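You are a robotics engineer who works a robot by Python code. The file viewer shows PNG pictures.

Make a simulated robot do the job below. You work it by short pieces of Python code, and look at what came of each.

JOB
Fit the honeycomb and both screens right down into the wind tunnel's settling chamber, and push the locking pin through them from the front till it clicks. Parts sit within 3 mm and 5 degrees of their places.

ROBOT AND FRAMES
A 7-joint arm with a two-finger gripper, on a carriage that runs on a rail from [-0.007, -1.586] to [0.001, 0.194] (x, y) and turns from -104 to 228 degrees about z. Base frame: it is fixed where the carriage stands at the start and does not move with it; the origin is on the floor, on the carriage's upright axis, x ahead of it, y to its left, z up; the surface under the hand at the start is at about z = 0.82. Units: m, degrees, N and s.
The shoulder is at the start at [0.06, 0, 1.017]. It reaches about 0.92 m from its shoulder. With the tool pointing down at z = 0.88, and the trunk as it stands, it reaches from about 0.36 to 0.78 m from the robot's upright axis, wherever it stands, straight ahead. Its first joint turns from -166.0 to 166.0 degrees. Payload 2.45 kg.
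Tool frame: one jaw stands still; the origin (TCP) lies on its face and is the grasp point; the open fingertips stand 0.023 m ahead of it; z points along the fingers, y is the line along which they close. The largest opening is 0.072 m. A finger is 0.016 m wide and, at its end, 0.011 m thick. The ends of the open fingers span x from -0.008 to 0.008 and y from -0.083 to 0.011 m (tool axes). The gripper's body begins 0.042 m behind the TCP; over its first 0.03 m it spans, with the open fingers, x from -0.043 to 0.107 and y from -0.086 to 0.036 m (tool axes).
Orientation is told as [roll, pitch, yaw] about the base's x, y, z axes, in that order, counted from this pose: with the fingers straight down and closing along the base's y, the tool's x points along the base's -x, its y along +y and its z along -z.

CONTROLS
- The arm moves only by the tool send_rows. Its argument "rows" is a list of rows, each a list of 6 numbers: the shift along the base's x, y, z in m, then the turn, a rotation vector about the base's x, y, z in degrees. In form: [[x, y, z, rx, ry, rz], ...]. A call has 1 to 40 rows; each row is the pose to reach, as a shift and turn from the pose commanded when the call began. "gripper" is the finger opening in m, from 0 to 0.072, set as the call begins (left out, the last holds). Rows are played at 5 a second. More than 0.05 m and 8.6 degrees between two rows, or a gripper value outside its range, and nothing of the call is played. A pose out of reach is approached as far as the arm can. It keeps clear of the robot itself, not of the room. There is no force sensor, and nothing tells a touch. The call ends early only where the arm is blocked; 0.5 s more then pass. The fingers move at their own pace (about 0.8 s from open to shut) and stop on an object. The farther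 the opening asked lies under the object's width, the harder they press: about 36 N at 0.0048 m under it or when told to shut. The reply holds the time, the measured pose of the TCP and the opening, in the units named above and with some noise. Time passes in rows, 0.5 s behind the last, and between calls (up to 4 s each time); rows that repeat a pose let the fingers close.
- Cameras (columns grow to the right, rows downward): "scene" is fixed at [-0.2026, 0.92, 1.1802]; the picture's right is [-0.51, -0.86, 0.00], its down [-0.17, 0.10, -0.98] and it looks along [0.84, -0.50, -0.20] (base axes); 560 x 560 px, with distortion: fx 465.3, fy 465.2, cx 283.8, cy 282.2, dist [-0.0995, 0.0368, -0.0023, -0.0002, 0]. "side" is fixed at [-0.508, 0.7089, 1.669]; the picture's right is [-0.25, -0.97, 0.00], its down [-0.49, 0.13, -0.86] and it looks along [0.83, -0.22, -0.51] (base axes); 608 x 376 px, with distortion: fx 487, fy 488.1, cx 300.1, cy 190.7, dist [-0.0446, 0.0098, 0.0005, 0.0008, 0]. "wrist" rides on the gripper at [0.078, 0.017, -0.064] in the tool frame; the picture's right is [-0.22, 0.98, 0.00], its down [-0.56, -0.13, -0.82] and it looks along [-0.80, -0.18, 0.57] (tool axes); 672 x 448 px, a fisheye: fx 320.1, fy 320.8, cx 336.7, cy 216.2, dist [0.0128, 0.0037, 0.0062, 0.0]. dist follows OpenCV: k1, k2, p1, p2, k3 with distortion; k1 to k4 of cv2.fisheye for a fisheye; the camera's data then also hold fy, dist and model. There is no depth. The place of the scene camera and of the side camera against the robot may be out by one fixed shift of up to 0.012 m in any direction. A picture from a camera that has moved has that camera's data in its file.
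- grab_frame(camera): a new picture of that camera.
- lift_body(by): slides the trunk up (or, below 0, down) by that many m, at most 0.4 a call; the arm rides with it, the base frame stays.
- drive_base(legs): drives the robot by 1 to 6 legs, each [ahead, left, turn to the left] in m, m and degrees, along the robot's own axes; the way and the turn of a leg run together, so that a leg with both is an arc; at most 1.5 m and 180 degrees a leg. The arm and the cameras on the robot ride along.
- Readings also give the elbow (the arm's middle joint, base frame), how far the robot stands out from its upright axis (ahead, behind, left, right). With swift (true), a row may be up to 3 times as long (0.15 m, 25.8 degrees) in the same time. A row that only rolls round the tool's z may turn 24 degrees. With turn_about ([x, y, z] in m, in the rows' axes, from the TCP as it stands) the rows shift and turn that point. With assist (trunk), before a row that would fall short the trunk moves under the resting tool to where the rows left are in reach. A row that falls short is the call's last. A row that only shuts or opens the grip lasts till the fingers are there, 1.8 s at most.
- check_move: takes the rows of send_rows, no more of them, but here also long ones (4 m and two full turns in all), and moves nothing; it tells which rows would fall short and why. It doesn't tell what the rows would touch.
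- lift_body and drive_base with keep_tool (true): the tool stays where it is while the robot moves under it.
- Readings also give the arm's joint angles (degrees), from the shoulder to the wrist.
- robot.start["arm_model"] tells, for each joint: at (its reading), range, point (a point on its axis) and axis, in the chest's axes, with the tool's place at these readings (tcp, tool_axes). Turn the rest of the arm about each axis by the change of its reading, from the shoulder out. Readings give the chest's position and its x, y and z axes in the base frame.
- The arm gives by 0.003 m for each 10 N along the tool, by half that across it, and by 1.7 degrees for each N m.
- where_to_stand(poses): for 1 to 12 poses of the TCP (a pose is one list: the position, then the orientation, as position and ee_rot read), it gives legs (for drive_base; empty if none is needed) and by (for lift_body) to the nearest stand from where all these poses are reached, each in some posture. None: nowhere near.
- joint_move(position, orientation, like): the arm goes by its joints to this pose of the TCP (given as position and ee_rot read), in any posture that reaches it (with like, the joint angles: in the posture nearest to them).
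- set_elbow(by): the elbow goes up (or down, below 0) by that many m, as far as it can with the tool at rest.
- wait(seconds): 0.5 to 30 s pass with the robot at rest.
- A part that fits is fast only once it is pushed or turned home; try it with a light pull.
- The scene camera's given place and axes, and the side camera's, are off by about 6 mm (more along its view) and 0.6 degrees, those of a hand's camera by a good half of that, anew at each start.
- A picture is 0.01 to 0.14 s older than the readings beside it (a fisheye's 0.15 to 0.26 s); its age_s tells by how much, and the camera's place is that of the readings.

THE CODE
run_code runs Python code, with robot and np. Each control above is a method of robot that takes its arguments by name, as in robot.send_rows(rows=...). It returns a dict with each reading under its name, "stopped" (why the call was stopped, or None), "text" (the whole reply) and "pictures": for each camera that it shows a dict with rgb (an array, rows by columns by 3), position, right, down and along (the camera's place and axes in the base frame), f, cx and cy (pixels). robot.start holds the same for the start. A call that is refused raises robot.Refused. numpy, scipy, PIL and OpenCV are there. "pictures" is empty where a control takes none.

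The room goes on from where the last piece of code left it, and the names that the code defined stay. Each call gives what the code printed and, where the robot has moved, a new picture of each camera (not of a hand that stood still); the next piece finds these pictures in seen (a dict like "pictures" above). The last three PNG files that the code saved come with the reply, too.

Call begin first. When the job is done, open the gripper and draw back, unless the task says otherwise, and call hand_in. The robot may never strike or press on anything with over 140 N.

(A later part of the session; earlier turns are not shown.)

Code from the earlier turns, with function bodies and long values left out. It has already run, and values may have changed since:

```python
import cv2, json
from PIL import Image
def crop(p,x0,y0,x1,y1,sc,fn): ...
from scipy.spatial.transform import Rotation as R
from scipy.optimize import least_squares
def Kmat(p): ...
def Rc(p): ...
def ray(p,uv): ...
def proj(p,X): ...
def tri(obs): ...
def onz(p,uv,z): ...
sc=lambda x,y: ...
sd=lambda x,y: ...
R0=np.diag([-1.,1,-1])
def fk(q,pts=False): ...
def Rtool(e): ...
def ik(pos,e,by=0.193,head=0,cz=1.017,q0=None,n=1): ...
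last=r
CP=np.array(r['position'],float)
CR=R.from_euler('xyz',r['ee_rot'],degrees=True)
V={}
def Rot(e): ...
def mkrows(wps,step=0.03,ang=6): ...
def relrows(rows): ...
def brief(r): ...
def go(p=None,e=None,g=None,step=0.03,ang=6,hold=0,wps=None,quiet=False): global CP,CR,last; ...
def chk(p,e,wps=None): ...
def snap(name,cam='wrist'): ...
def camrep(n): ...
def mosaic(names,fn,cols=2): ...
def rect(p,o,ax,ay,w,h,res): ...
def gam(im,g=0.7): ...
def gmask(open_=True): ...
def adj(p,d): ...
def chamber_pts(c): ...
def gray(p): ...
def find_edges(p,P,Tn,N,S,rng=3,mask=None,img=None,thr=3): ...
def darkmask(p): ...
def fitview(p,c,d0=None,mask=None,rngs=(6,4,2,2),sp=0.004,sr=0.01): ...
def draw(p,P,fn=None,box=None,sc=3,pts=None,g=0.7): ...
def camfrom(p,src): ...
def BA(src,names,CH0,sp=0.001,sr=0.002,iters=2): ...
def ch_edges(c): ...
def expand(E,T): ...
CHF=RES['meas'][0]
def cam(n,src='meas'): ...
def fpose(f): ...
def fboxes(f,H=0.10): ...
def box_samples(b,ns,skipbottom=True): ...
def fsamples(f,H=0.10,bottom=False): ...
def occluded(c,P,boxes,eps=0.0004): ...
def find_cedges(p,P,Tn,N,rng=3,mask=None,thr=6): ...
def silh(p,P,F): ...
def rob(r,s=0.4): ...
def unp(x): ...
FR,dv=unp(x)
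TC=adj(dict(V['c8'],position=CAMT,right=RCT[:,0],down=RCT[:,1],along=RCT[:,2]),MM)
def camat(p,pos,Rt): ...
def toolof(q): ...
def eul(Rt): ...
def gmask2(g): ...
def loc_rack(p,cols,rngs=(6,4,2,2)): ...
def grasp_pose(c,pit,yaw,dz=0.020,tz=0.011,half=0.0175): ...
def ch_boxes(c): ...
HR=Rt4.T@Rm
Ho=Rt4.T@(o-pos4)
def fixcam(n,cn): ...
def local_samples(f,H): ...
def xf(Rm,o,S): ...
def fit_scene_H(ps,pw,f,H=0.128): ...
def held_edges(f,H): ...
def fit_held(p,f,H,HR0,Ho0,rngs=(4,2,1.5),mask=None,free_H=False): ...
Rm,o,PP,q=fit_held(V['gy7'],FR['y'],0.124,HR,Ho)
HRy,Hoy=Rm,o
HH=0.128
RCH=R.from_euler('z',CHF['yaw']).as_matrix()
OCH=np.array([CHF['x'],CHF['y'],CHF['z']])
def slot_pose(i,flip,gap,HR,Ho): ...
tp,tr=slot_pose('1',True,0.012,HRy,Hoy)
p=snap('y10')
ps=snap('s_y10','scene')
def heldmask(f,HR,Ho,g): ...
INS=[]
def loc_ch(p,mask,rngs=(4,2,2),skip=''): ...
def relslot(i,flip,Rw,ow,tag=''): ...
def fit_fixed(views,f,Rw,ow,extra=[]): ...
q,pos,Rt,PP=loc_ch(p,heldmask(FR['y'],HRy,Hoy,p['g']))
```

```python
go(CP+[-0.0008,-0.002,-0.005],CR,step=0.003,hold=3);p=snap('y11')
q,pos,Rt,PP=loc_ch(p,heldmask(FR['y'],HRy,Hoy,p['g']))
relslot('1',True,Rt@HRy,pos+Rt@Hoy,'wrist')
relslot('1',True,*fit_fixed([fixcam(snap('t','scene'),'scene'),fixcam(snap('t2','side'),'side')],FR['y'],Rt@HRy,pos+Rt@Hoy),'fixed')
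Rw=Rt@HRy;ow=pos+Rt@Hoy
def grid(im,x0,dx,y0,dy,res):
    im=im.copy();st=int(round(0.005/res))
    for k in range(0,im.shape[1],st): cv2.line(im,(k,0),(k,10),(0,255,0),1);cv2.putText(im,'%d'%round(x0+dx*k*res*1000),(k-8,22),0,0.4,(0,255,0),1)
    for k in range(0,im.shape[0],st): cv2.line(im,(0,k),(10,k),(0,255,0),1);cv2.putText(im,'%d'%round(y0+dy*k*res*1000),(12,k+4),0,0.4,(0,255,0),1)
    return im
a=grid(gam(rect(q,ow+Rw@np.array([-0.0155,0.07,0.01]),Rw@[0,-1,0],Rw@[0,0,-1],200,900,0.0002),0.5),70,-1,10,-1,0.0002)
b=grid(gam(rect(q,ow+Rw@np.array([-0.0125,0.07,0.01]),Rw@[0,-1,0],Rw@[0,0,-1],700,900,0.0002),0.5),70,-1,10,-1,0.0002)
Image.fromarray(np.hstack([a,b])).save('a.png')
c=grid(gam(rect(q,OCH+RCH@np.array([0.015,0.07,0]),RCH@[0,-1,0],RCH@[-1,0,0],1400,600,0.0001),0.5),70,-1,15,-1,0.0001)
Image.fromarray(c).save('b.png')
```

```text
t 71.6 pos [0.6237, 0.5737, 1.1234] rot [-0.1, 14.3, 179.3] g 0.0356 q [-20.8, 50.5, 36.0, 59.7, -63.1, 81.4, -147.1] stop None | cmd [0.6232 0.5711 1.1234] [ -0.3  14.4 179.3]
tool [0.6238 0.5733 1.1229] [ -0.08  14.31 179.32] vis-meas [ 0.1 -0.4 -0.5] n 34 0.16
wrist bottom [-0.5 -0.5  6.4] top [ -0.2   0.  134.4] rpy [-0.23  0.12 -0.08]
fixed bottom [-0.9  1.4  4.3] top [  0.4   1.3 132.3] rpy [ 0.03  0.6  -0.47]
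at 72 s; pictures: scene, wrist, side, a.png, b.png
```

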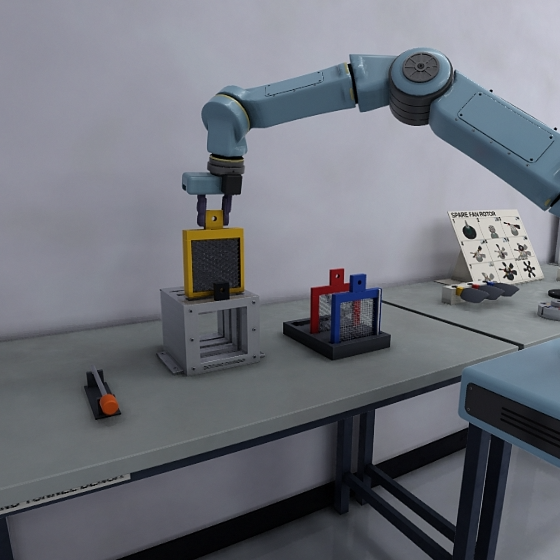

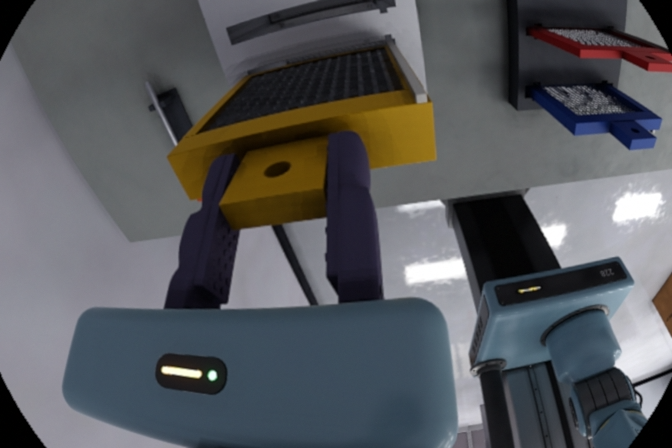

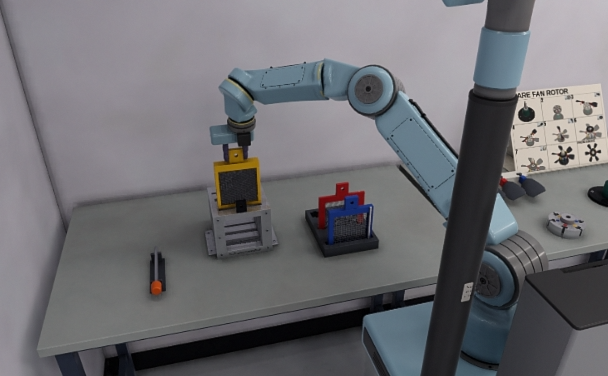

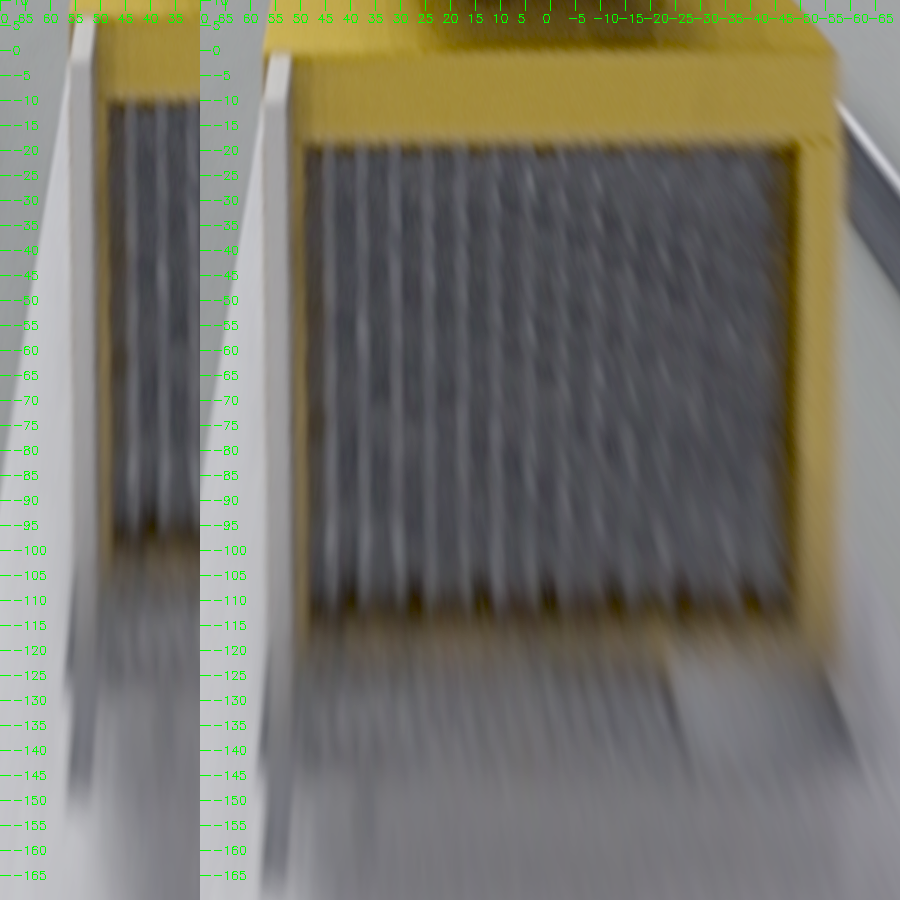

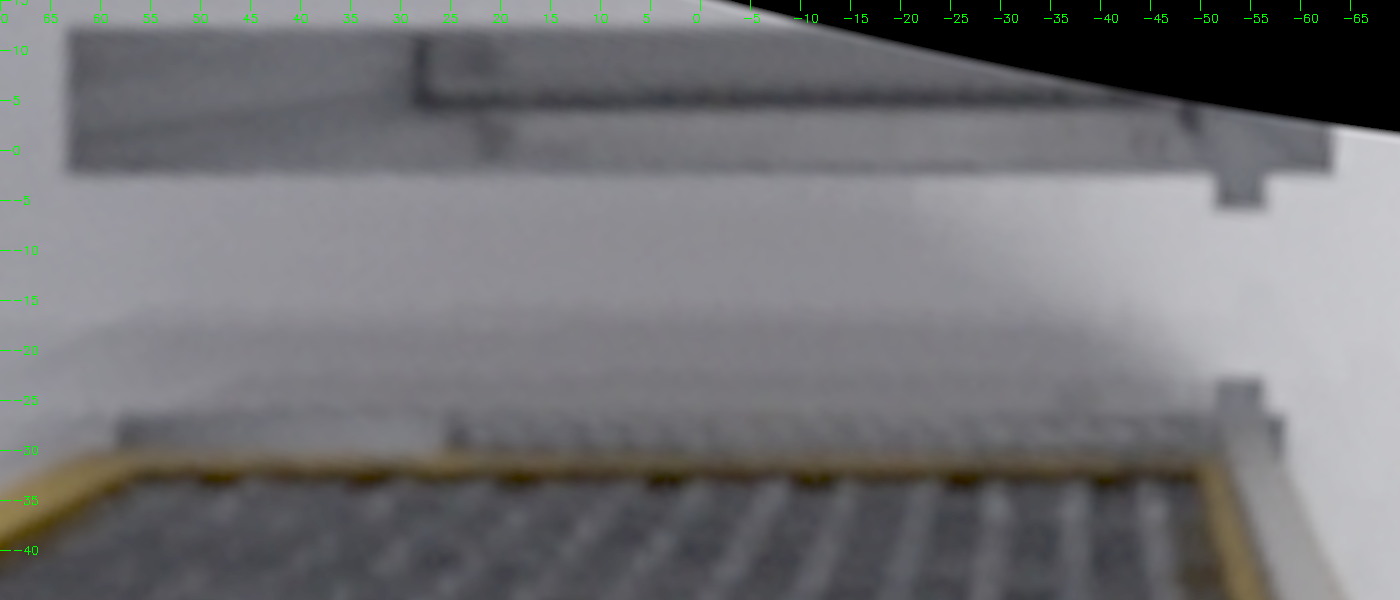

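```python
def status(name,c,i,flip,HR,Ho,Hv=0.124,refit=True):
    p=snap(name)
    q,pos,Rt,PP=loc_ch(p,heldmask(FR[c],HR,Ho,p['g']))
    return q,pos,Rt,relslot(i,flip,Rt@HR,pos+Rt@Ho,'wrist')
def shiftcheck(a,b,box=(165,90,440,235)):
    x0,y0,x1,y1=box
    A=V[a]['rgb'][y0:y1,x0:x1].astype(np.float32);B=V[b]['rgb'][y0:y1,x0:x1].astype(np.float32)
    return A,B
go(CP+[0.0002,-0.0003,-0.012],CR,step=0.002,hold=2)
q,pos,Rt,_=status('y12','y','1',True,HRy,Hoy)
fit_held(V['y12'],FR['y'],0.124,HRy,Hoy)
crop(gam(V['y12']['rgb'],0.6),160,0,460,240,4,'a.png')
```

```text
t 73.5 pos [0.6219, 0.5726, 1.1169] rot [-0.1, 14.7, 179.3] g 0.0356 q [-20.7, 50.6, 35.9, 60.7, -63.1, 80.1, -146.0] stop None | cmd [0.6234 0.5708 1.1114] [ -0.3  14.4 179.3]
tool [0.6225 0.5729 1.1175] [ -0.14  14.73 179.32] vis-meas [0.6 0.3 0.6] n 34 0.17
wrist bottom [-0.7 -0.7  1.1] top [ -1.4  -0.4 129.1] rpy [-0.17 -0.3  -0.06]
held: shift [-0.1  0.4  0. ] rot [-0.38 -0.45 -0.26] H 124.0 80 0.49
at 74 s; pictures: scene, wrist, side, a.png
```

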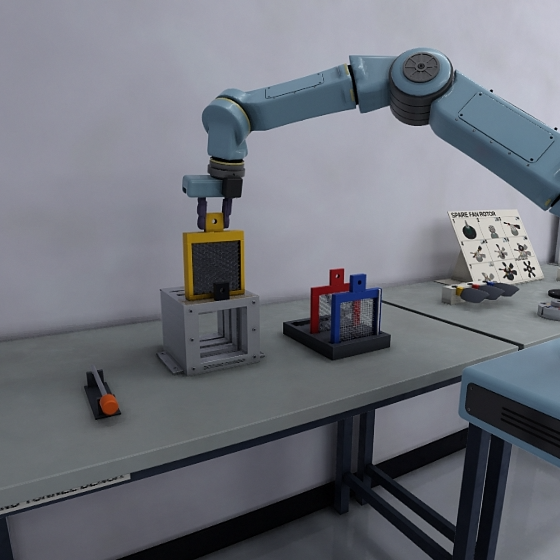

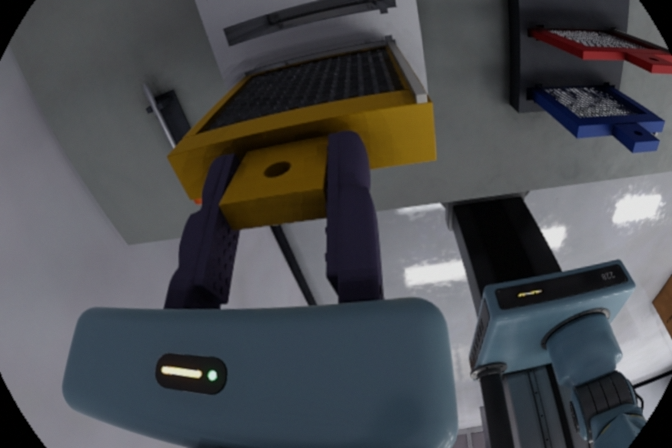

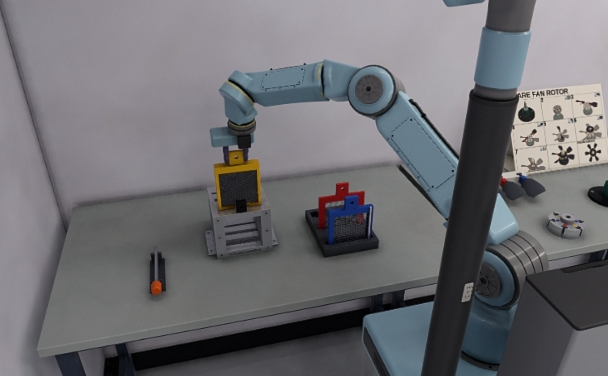

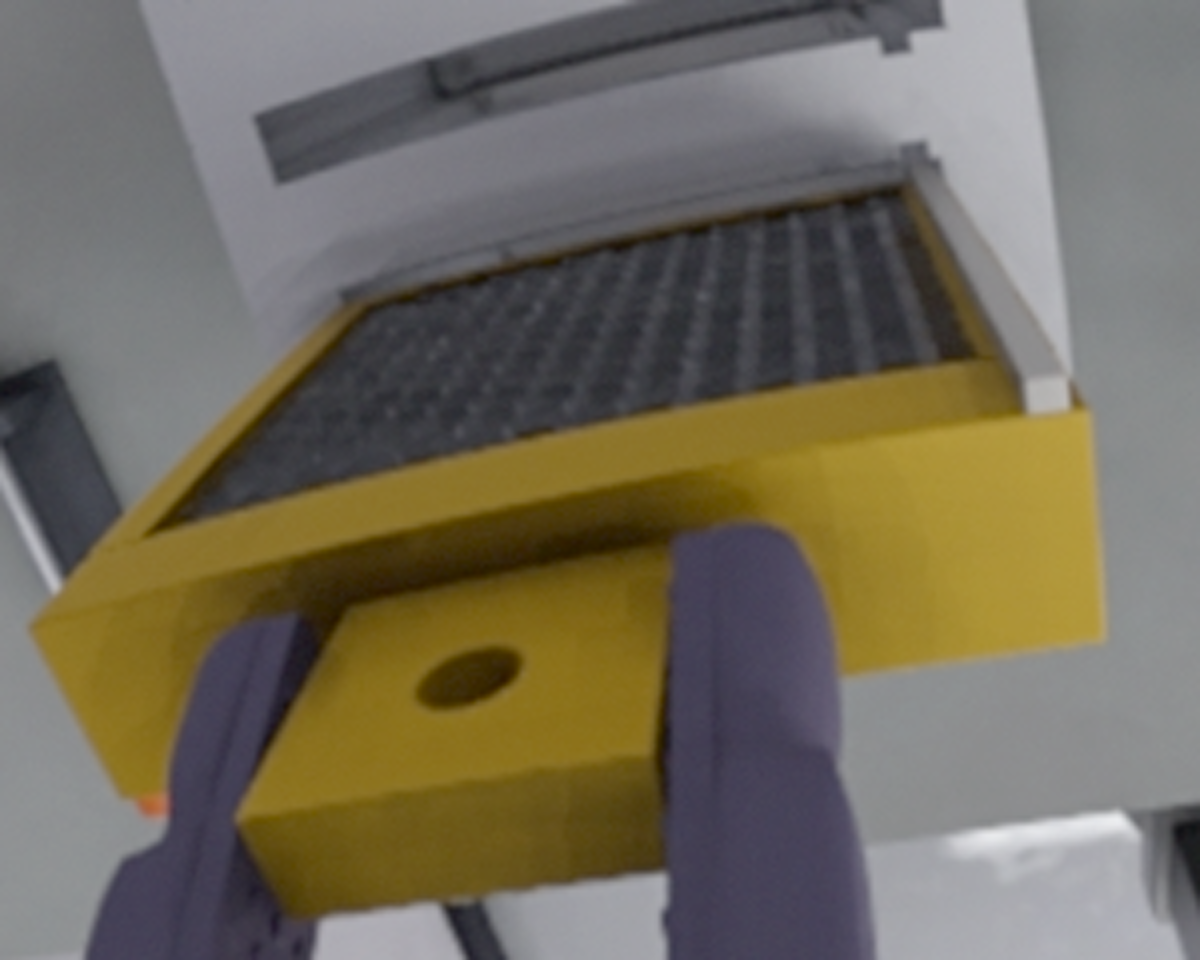

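```python
def topview(q,fn,x0=0.015,h=600):
    c=grid(gam(rect(q,OCH+RCH@np.array([x0,0.07,0]),RCH@[0,-1,0],RCH@[-1,0,0],1400,h,0.0001),0.5),70,-1,x0*1000,-1,0.0001)
    Image.fromarray(c).save(fn)
topview(q,'a.png',-0.01,400)
ps=snap('s_y12','scene');crop(gam(ps['rgb']),165,270,265,320,12,'b.png')
pd=snap('d_y12','side');crop(gam(pd['rgb']),205,180,275,225,16,'c.png')
print(q['position'],q['position']-OCH)
go(CP+[0,0,0.009],CR,step=0.003,hold=2)
```

```text
[0.6828 0.5526 1.2007] [ 0.0152 -0.0384  0.241 ]
t 74.6 pos [0.6238, 0.5717, 1.1194] rot [-0.3, 14.3, 179.3] g 0.0356 q [-20.6, 50.4, 35.9, 60.5, -62.9, 80.6, -146.6] stop None | cmd [0.6234 0.5708 1.1204] [ -0.3  14.4 179.3]
at 75 s; pictures: scene, wrist, side, a.png, b.png, c.png
```

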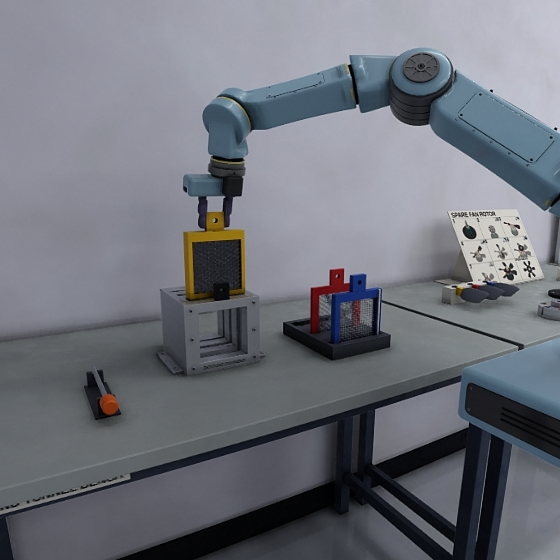

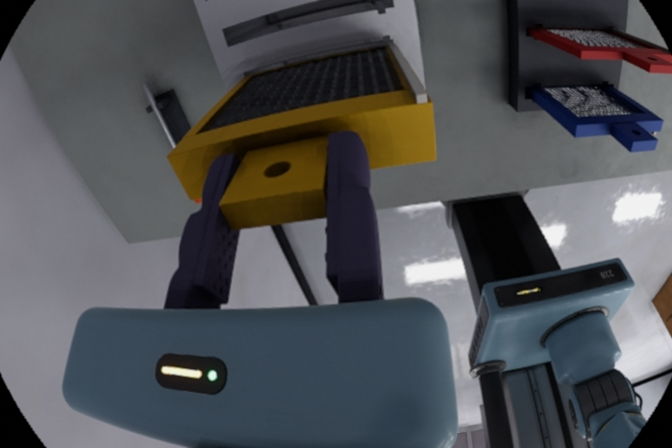

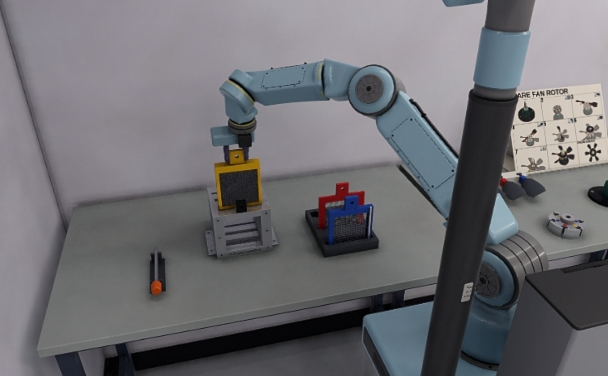

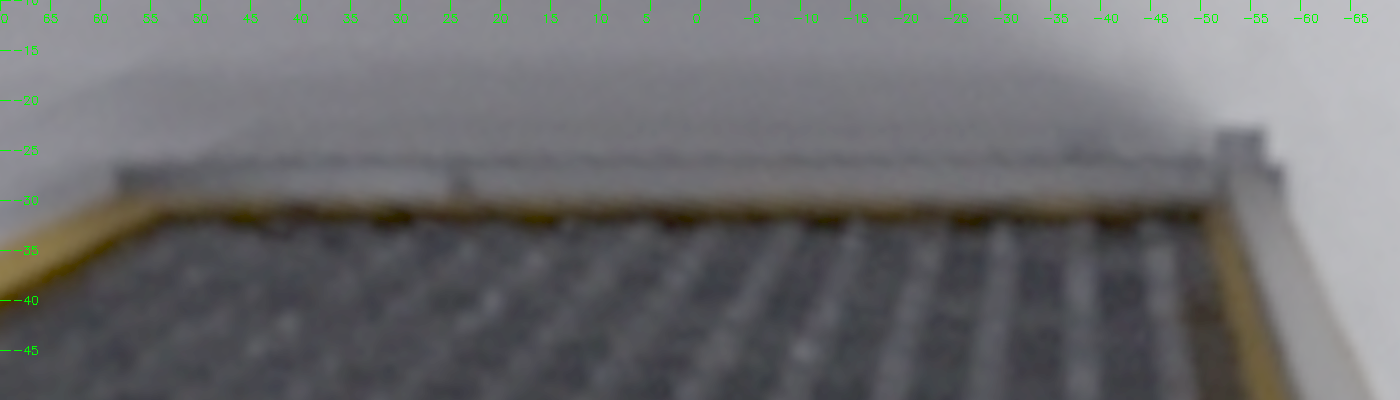

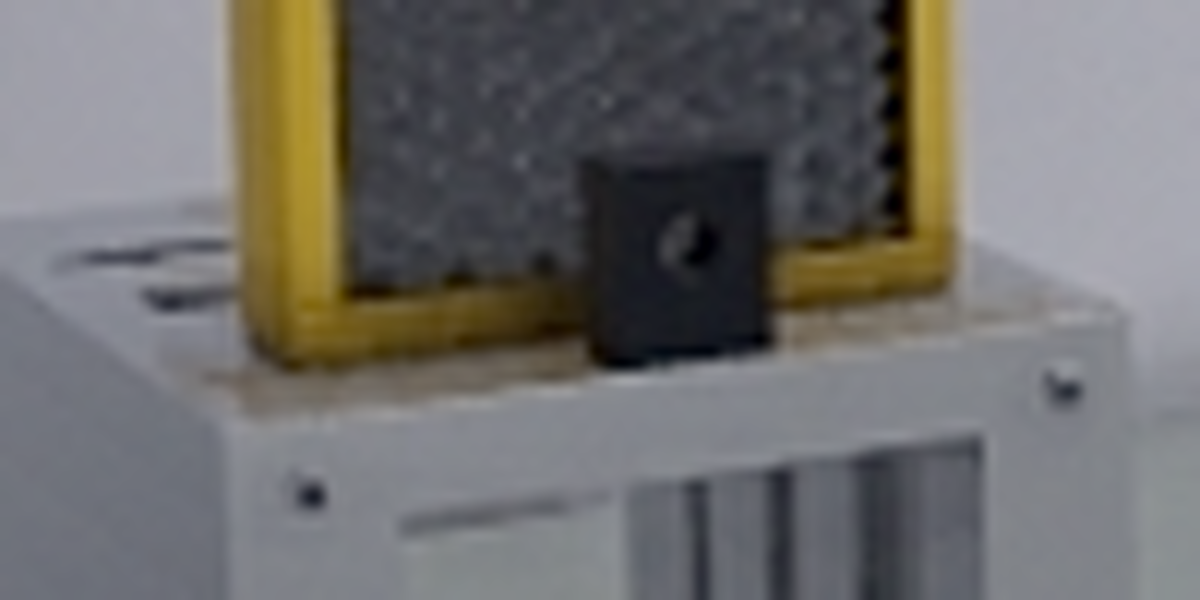

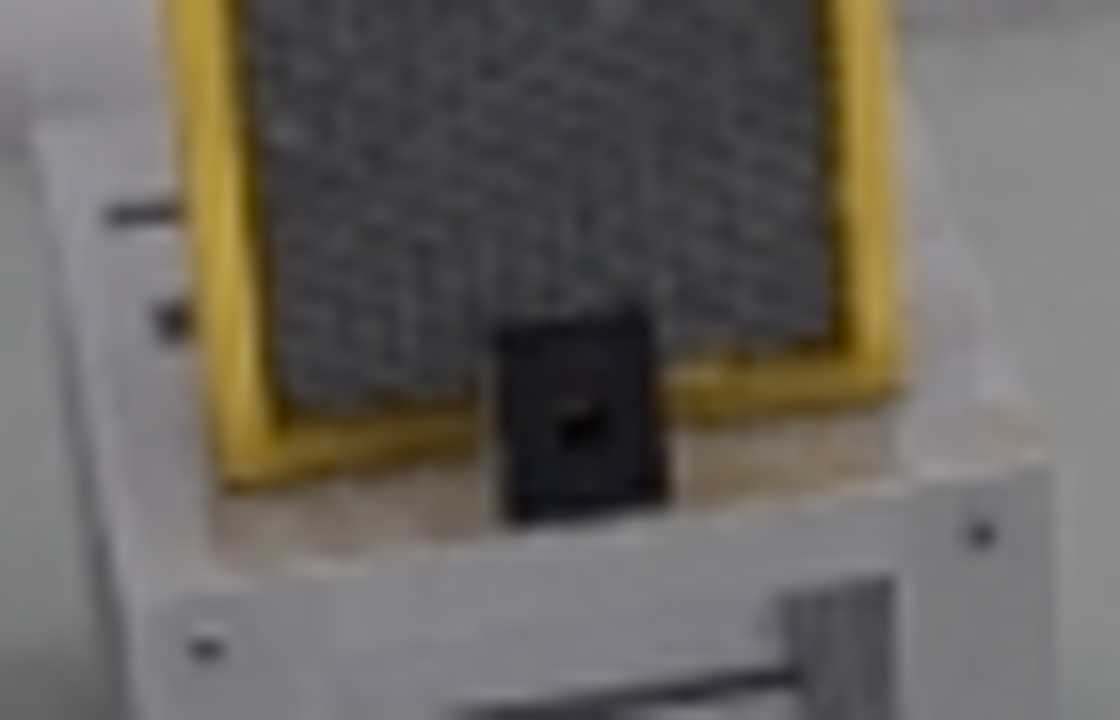

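```python
go(CP+[0.0015,0.0006,0],CR,step=0.003,hold=2)
q,pos,Rt,_=status('y13','y','1',True,HRy,Hoy)
topview(q,'a.png',-0.01,400)
```

```text
t 75.4 pos [0.6257, 0.573, 1.1187] rot [-0.3, 14.4, 179.3] g 0.0356 q [-20.8, 50.7, 35.8, 59.9, -62.9, 80.9, -146.9] stop None | cmd [0.6249 0.5714 1.1204] [ -0.3  14.4 179.3]
tool [0.6255 0.572  1.119 ] [ -0.25  14.39 179.29] vis-meas [-0.2 -1.   0.3] n 36 0.14
wrist bottom [ 1.4 -1.3  2.6] top [  1.5  -1.1 130.6] rpy [-0.06  0.04 -0.06]
at 75 s; pictures: scene, wrist, side, a.png
```

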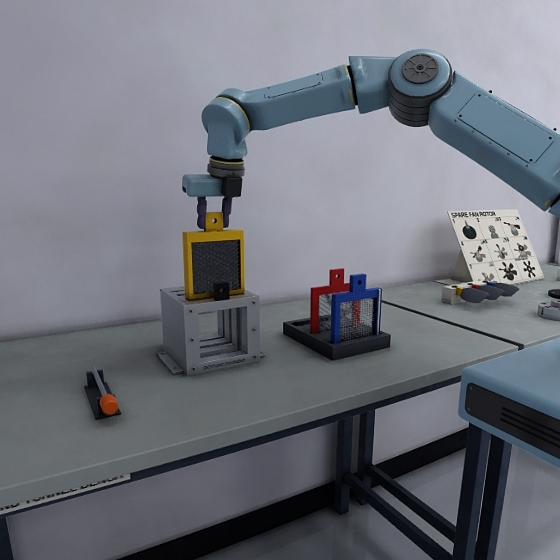

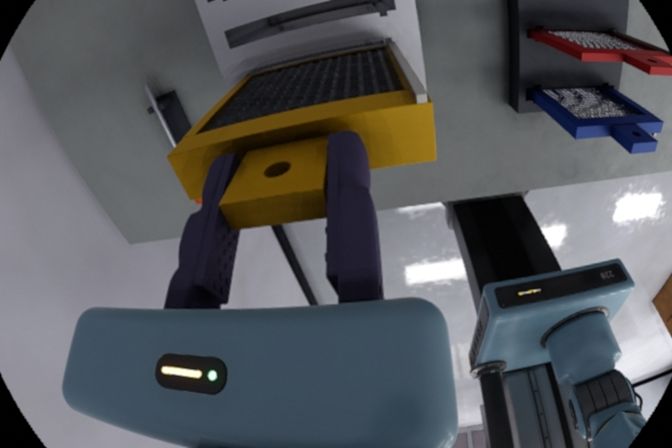

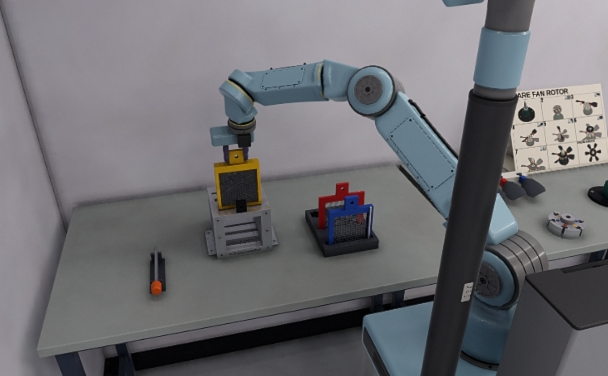

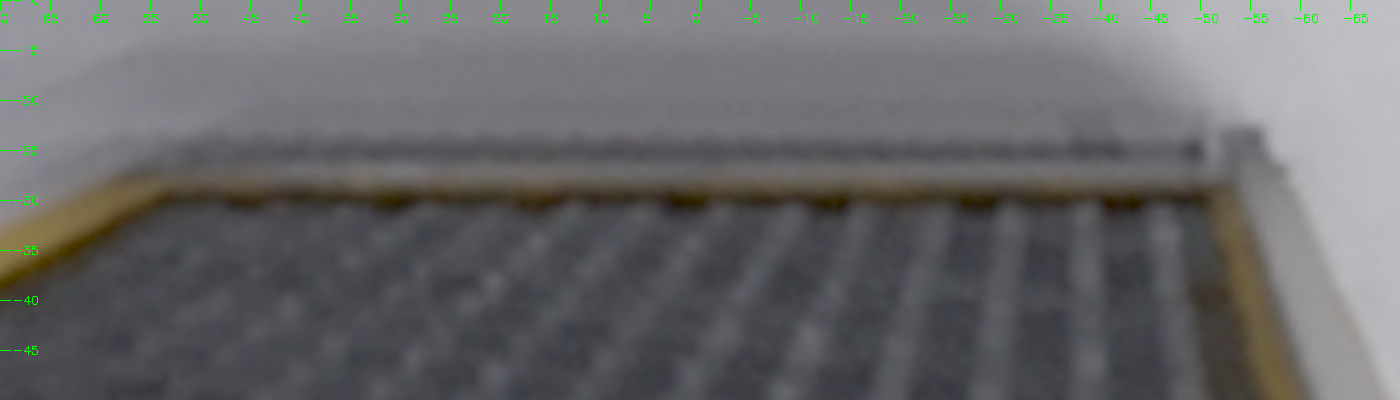

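```python
go(CP+[0,0.0012,0],CR,step=0.003,hold=2)
q,pos,Rt,_=status('y14','y','1',True,HRy,Hoy)
topview(q,'a.png',-0.01,400)
```

```text
t 76.1 pos [0.6254, 0.5738, 1.1189] rot [-0.1, 14.5, 179.2] g 0.0356 q [-21.0, 51.0, 35.7, 59.3, -63.0, 81.1, -147.1] stop None | cmd [0.6249 0.5726 1.1204] [ -0.3  14.4 179.3]
tool [0.6256 0.5738 1.1187] [ -0.11  14.51 179.25] vis-meas [ 0.2 -0.  -0.2] n 35 0.2
wrist bottom [1.8 0.1 2.2] top [  1.7   0.5 130.2] rpy [-0.2  -0.08 -0.14]
at 76 s; pictures: scene, wrist, side, a.png
```

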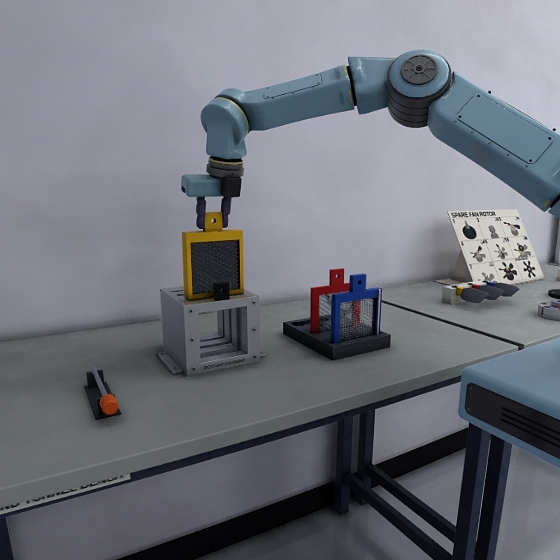

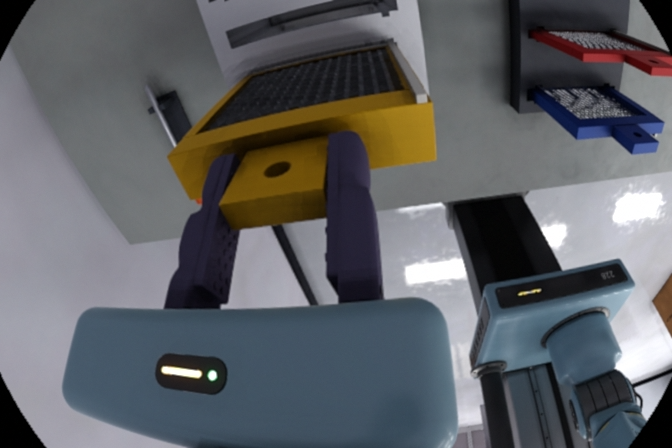

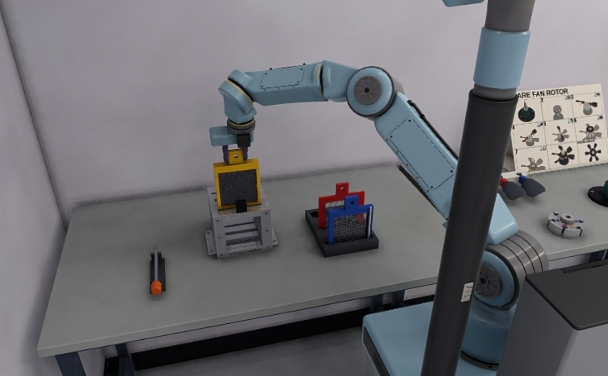

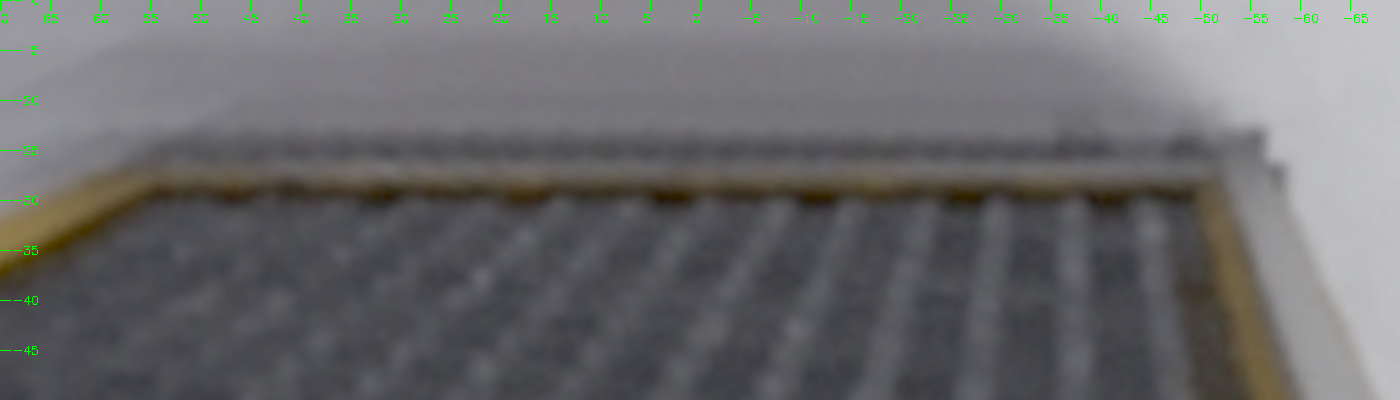

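```python
go(CP+[-0.0004,0,-0.008],CR,step=0.002,hold=2)
q,pos,Rt,_=status('y15','y','1',True,HRy,Hoy)
topview(q,'a.png',-0.01,400)
```

```text
t 77.6 pos [0.6253, 0.5737, 1.1116] rot [0.0, 14.5, 179.3] g 0.0356 q [-21.0, 51.1, 35.6, 60.3, -63.1, 80.1, -146.2] stop None | cmd [0.6245 0.5726 1.1124] [ -0.3  14.4 179.3]
tool [0.625  0.5736 1.1119] [ -0.01  14.49 179.33] vis-meas [-0.3 -0.1  0.3] n 35 0.15
wrist bottom [ 1.2 -0.3 -4.6] top [  1.1   0.3 123.4] rpy [-0.29 -0.05 -0.09]
at 78 s; pictures: scene, wrist, side, a.png
```

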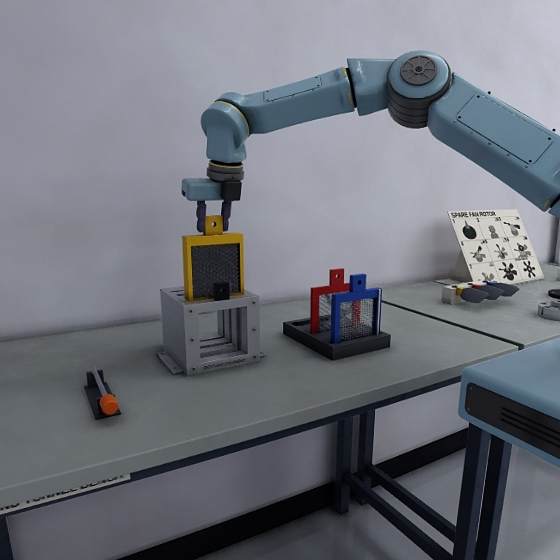

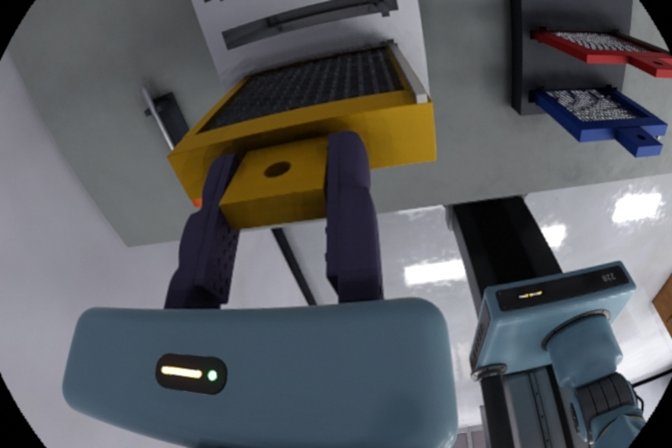

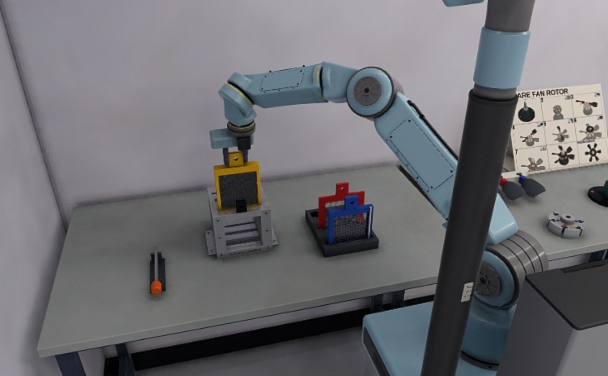

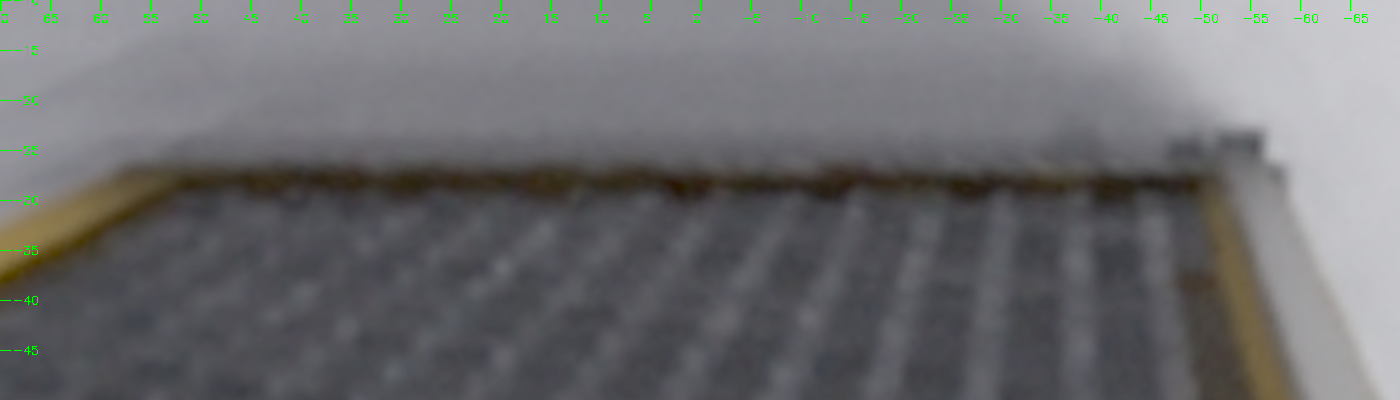

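```python
def descend(xy,zend,st=0.008,lagmax=0.0035,gain=0.5):
    while CP[2]>zend+1e-5:
        m=np.array(last['position']);d=np.clip((np.array(xy)-m[:2])*gain,-0.0008,0.0008)
        go(np.r_[CP[:2]+d,max(zend,CP[2]-st)],CR,step=0.004,quiet=True)
        m=np.array(last['position']);lag=m[2]-CP[2]
        print(m,last['ee_rot'],'cmd',CP,'lag',round(lag*1000,1),last['grip_width'])
        if lag>lagmax or last['stopped']: print('STOP');return False
    return True
descend([0.6245,0.5734],1.04)
q,pos,Rt,_=status('y16','y','1',True,HRy,Hoy)
```

```text
[0.6249 0.5742 1.1052] [0.0, 14.7, 179.4] cmd [0.6241 0.5725 1.1044] lag 0.8 0.0356
[0.6241 0.5726 1.0953] [-0.4, 14.6, 179.3] cmd [0.6239 0.5721 1.0964] lag -1.1 0.0356
[0.6248 0.5731 1.0875] [-0.4, 14.5, 179.3] cmd [0.6241 0.5725 1.0884] lag -0.9 0.0356
[0.6251 0.5734 1.0788] [-0.3, 14.6, 179.4] cmd [0.624  0.5726 1.0804] lag -1.6 0.0356
[0.6245 0.5731 1.0726] [-0.4, 14.5, 179.4] cmd [0.6237 0.5726 1.0724] lag 0.2 0.0356
[0.6247 0.573  1.0643] [-0.2, 14.6, 179.4] cmd [0.6237 0.5728 1.0644] lag -0.1 0.0356
[0.6242 0.5729 1.0559] [-0.5, 14.6, 179.4] cmd [0.6236 0.573  1.0564] lag -0.5 0.0356
[0.6246 0.5729 1.0492] [-0.2, 14.5, 179.4] cmd [0.6237 0.5732 1.0484] lag 0.8 0.0356
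[0.6241 0.5739 1.0407] [-0.2, 14.5, 179.4] cmd [0.6237 0.5735 1.0404] lag 0.3 0.0356
[0.624  0.574  1.0406] [-0.2, 14.6, 179.5] cmd [0.6239 0.5732 1.04  ] lag 0.6 0.0356
tool [0.624  0.5733 1.0406] [ -0.17  14.62 179.55] vis-meas [-0.  -0.7 -0. ] n 44 0.37
wrist bottom [  0.4  -0.2 -75.9] top [ 0.   0.1 52.1] rpy [-0.14 -0.18  0.17]
at 87 s; pictures: scene, wrist, side
```

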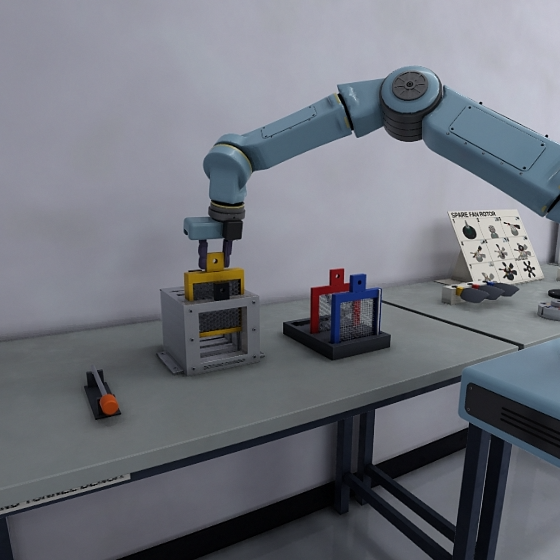

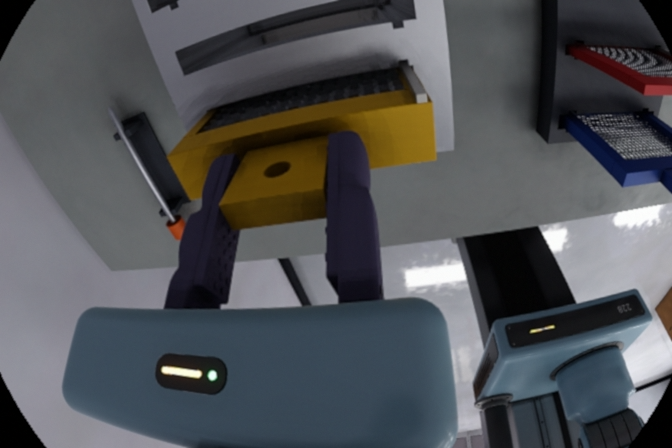

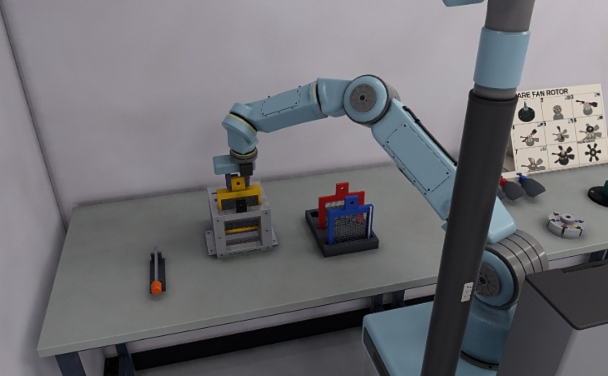

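```python
if descend([0.6242,0.5734],0.995): descend([0.6242,0.5734],0.983,st=0.003,lagmax=0.0025)
q,pos,Rt,_=status('y17','y','1',True,HRy,Hoy)
crop(gam(snap('t','scene')['rgb']),150,240,280,380,7,'a.png')
```

```text
[0.6239 0.5743 1.0313] [-0.2, 14.6, 179.5] cmd [0.624  0.5729 1.032 ] lag -0.7 0.0356
[0.624  0.5717 1.0237] [-0.2, 14.5, 179.5] cmd [0.6241 0.5725 1.024 ] lag -0.3 0.0356
[0.6247 0.5735 1.0148] [-0.2, 14.5, 179.5] cmd [0.6242 0.5733 1.016 ] lag -1.2 0.0356
[0.625  0.5751 1.0076] [0.0, 14.5, 179.5] cmd [0.624  0.5732 1.008 ] lag -0.4 0.0356
[0.6248 0.5738 0.9994] [-0.5, 14.6, 179.5] cmd [0.6236 0.5724 1.    ] lag -0.6 0.0356
[0.625  0.5735 0.9927] [-0.2, 14.4, 179.5] cmd [0.6233 0.5722 0.995 ] lag -2.3 0.0356
[0.6239 0.5742 0.991 ] [-0.4, 14.5, 179.5] cmd [0.6229 0.5722 0.992 ] lag -1.0 0.0356
[0.6248 0.5726 0.9914] [-0.4, 14.6, 179.5] cmd [0.623  0.5718 0.989 ] lag 2.4 0.0356
[0.6248 0.5726 0.9914] [-0.4, 14.6, 179.5] cmd [0.6227 0.5722 0.986 ] lag 5.4 0.0356
STOP
tool [0.6239 0.5727 0.9897] [ -0.28  14.66 179.48] vis-meas [-0.9  0.1 -1.7] n 48 0.45
wrist bottom [   0.4   -0.5 -126.7] top [-0.1 -0.4  1.3] rpy [-0.03 -0.22  0.13]
at 93 s; pictures: scene, wrist, side, a.png
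```

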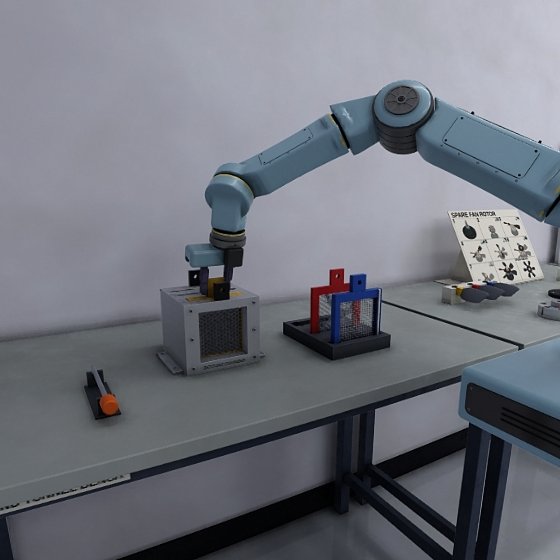

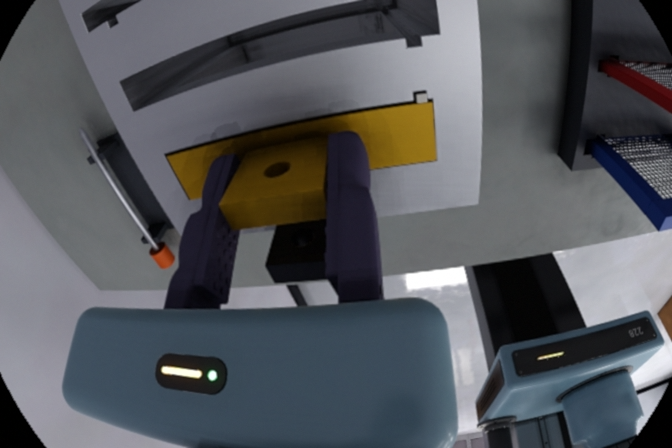

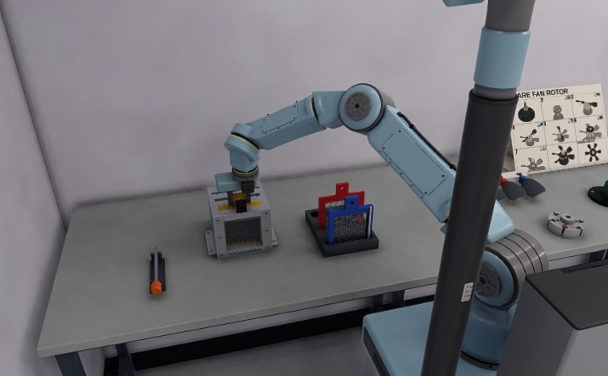

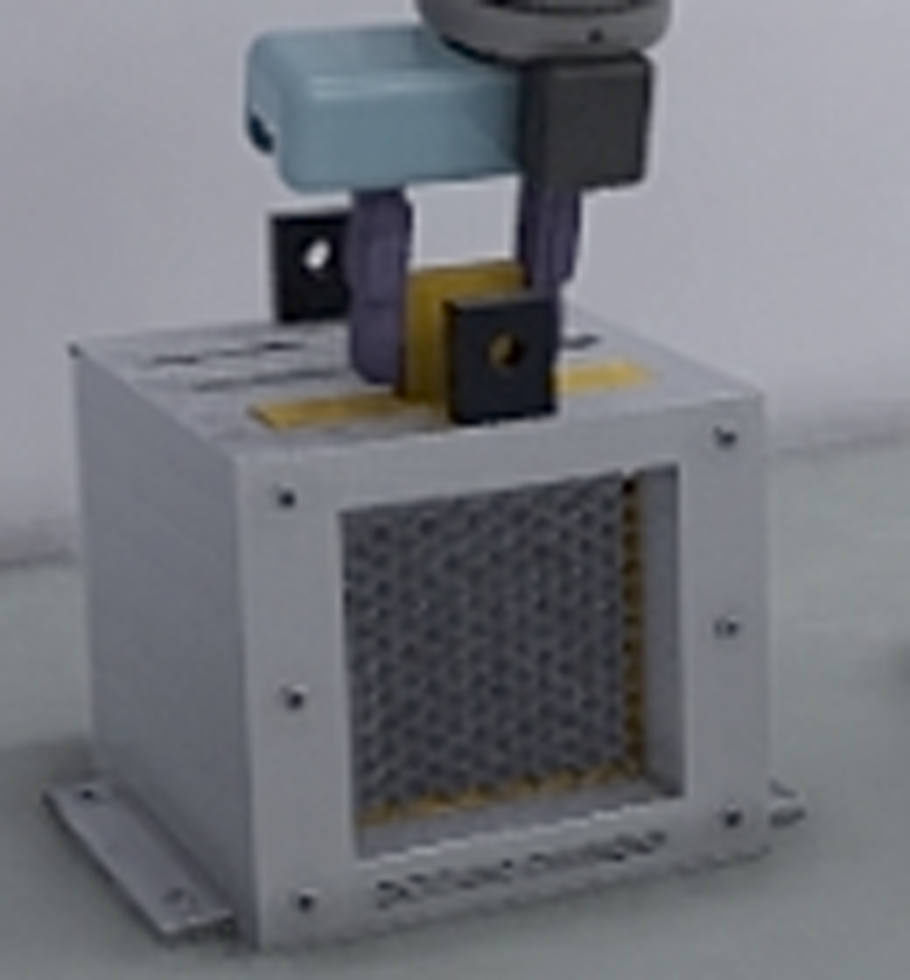

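```python
topview(q,'a.png',-0.01,500)
go(CP+[0,0,0.004],CR)
go(g=0.052,hold=3)
go(CP+[0,-0.004,0],CR)
go(CP+[0,0,0.07],CR,step=0.015,hold=2);p=snap('y18')
crop(gam(p['rgb']),160,0,480,240,4,'b.png')
```

```text
t 93.8 pos [0.6248, 0.5726, 0.9914] rot [-0.4, 14.6, 179.5] g 0.0356 q [-20.2, 57.9, 33.5, 69.4, -64.0, 63.4, -132.8] stop None | cmd [0.6227 0.5722 0.99  ] [ -0.3  14.4 179.3]
t 95.0 pos [0.622, 0.5728, 0.9896] rot [-0.4, 14.6, 179.5] g 0.0517 q [-20.3, 57.7, 33.4, 69.9, -64.0, 63.1, -132.3] stop None | cmd [0.6227 0.5722 0.99  ] [ -0.3  14.4 179.3]
t 95.7 pos [0.6224, 0.5698, 0.9902] rot [-0.4, 14.6, 179.5] g 0.0517 q [-19.8, 57.5, 33.5, 70.4, -63.9, 62.7, -132.4] stop None | cmd [0.6227 0.5682 0.99  ] [ -0.3  14.4 179.3]
t 97.3 pos [0.6236, 0.569, 1.0585] rot [-0.4, 14.6, 179.5] g 0.0517 q [-19.3, 53.0, 35.7, 66.8, -63.1, 71.5, -139.4] stop None | cmd [0.6227 0.5682 1.06  ] [ -0.3  14.4 179.3]
at 97 s; pictures: scene, wrist, side, a.png, b.png
```

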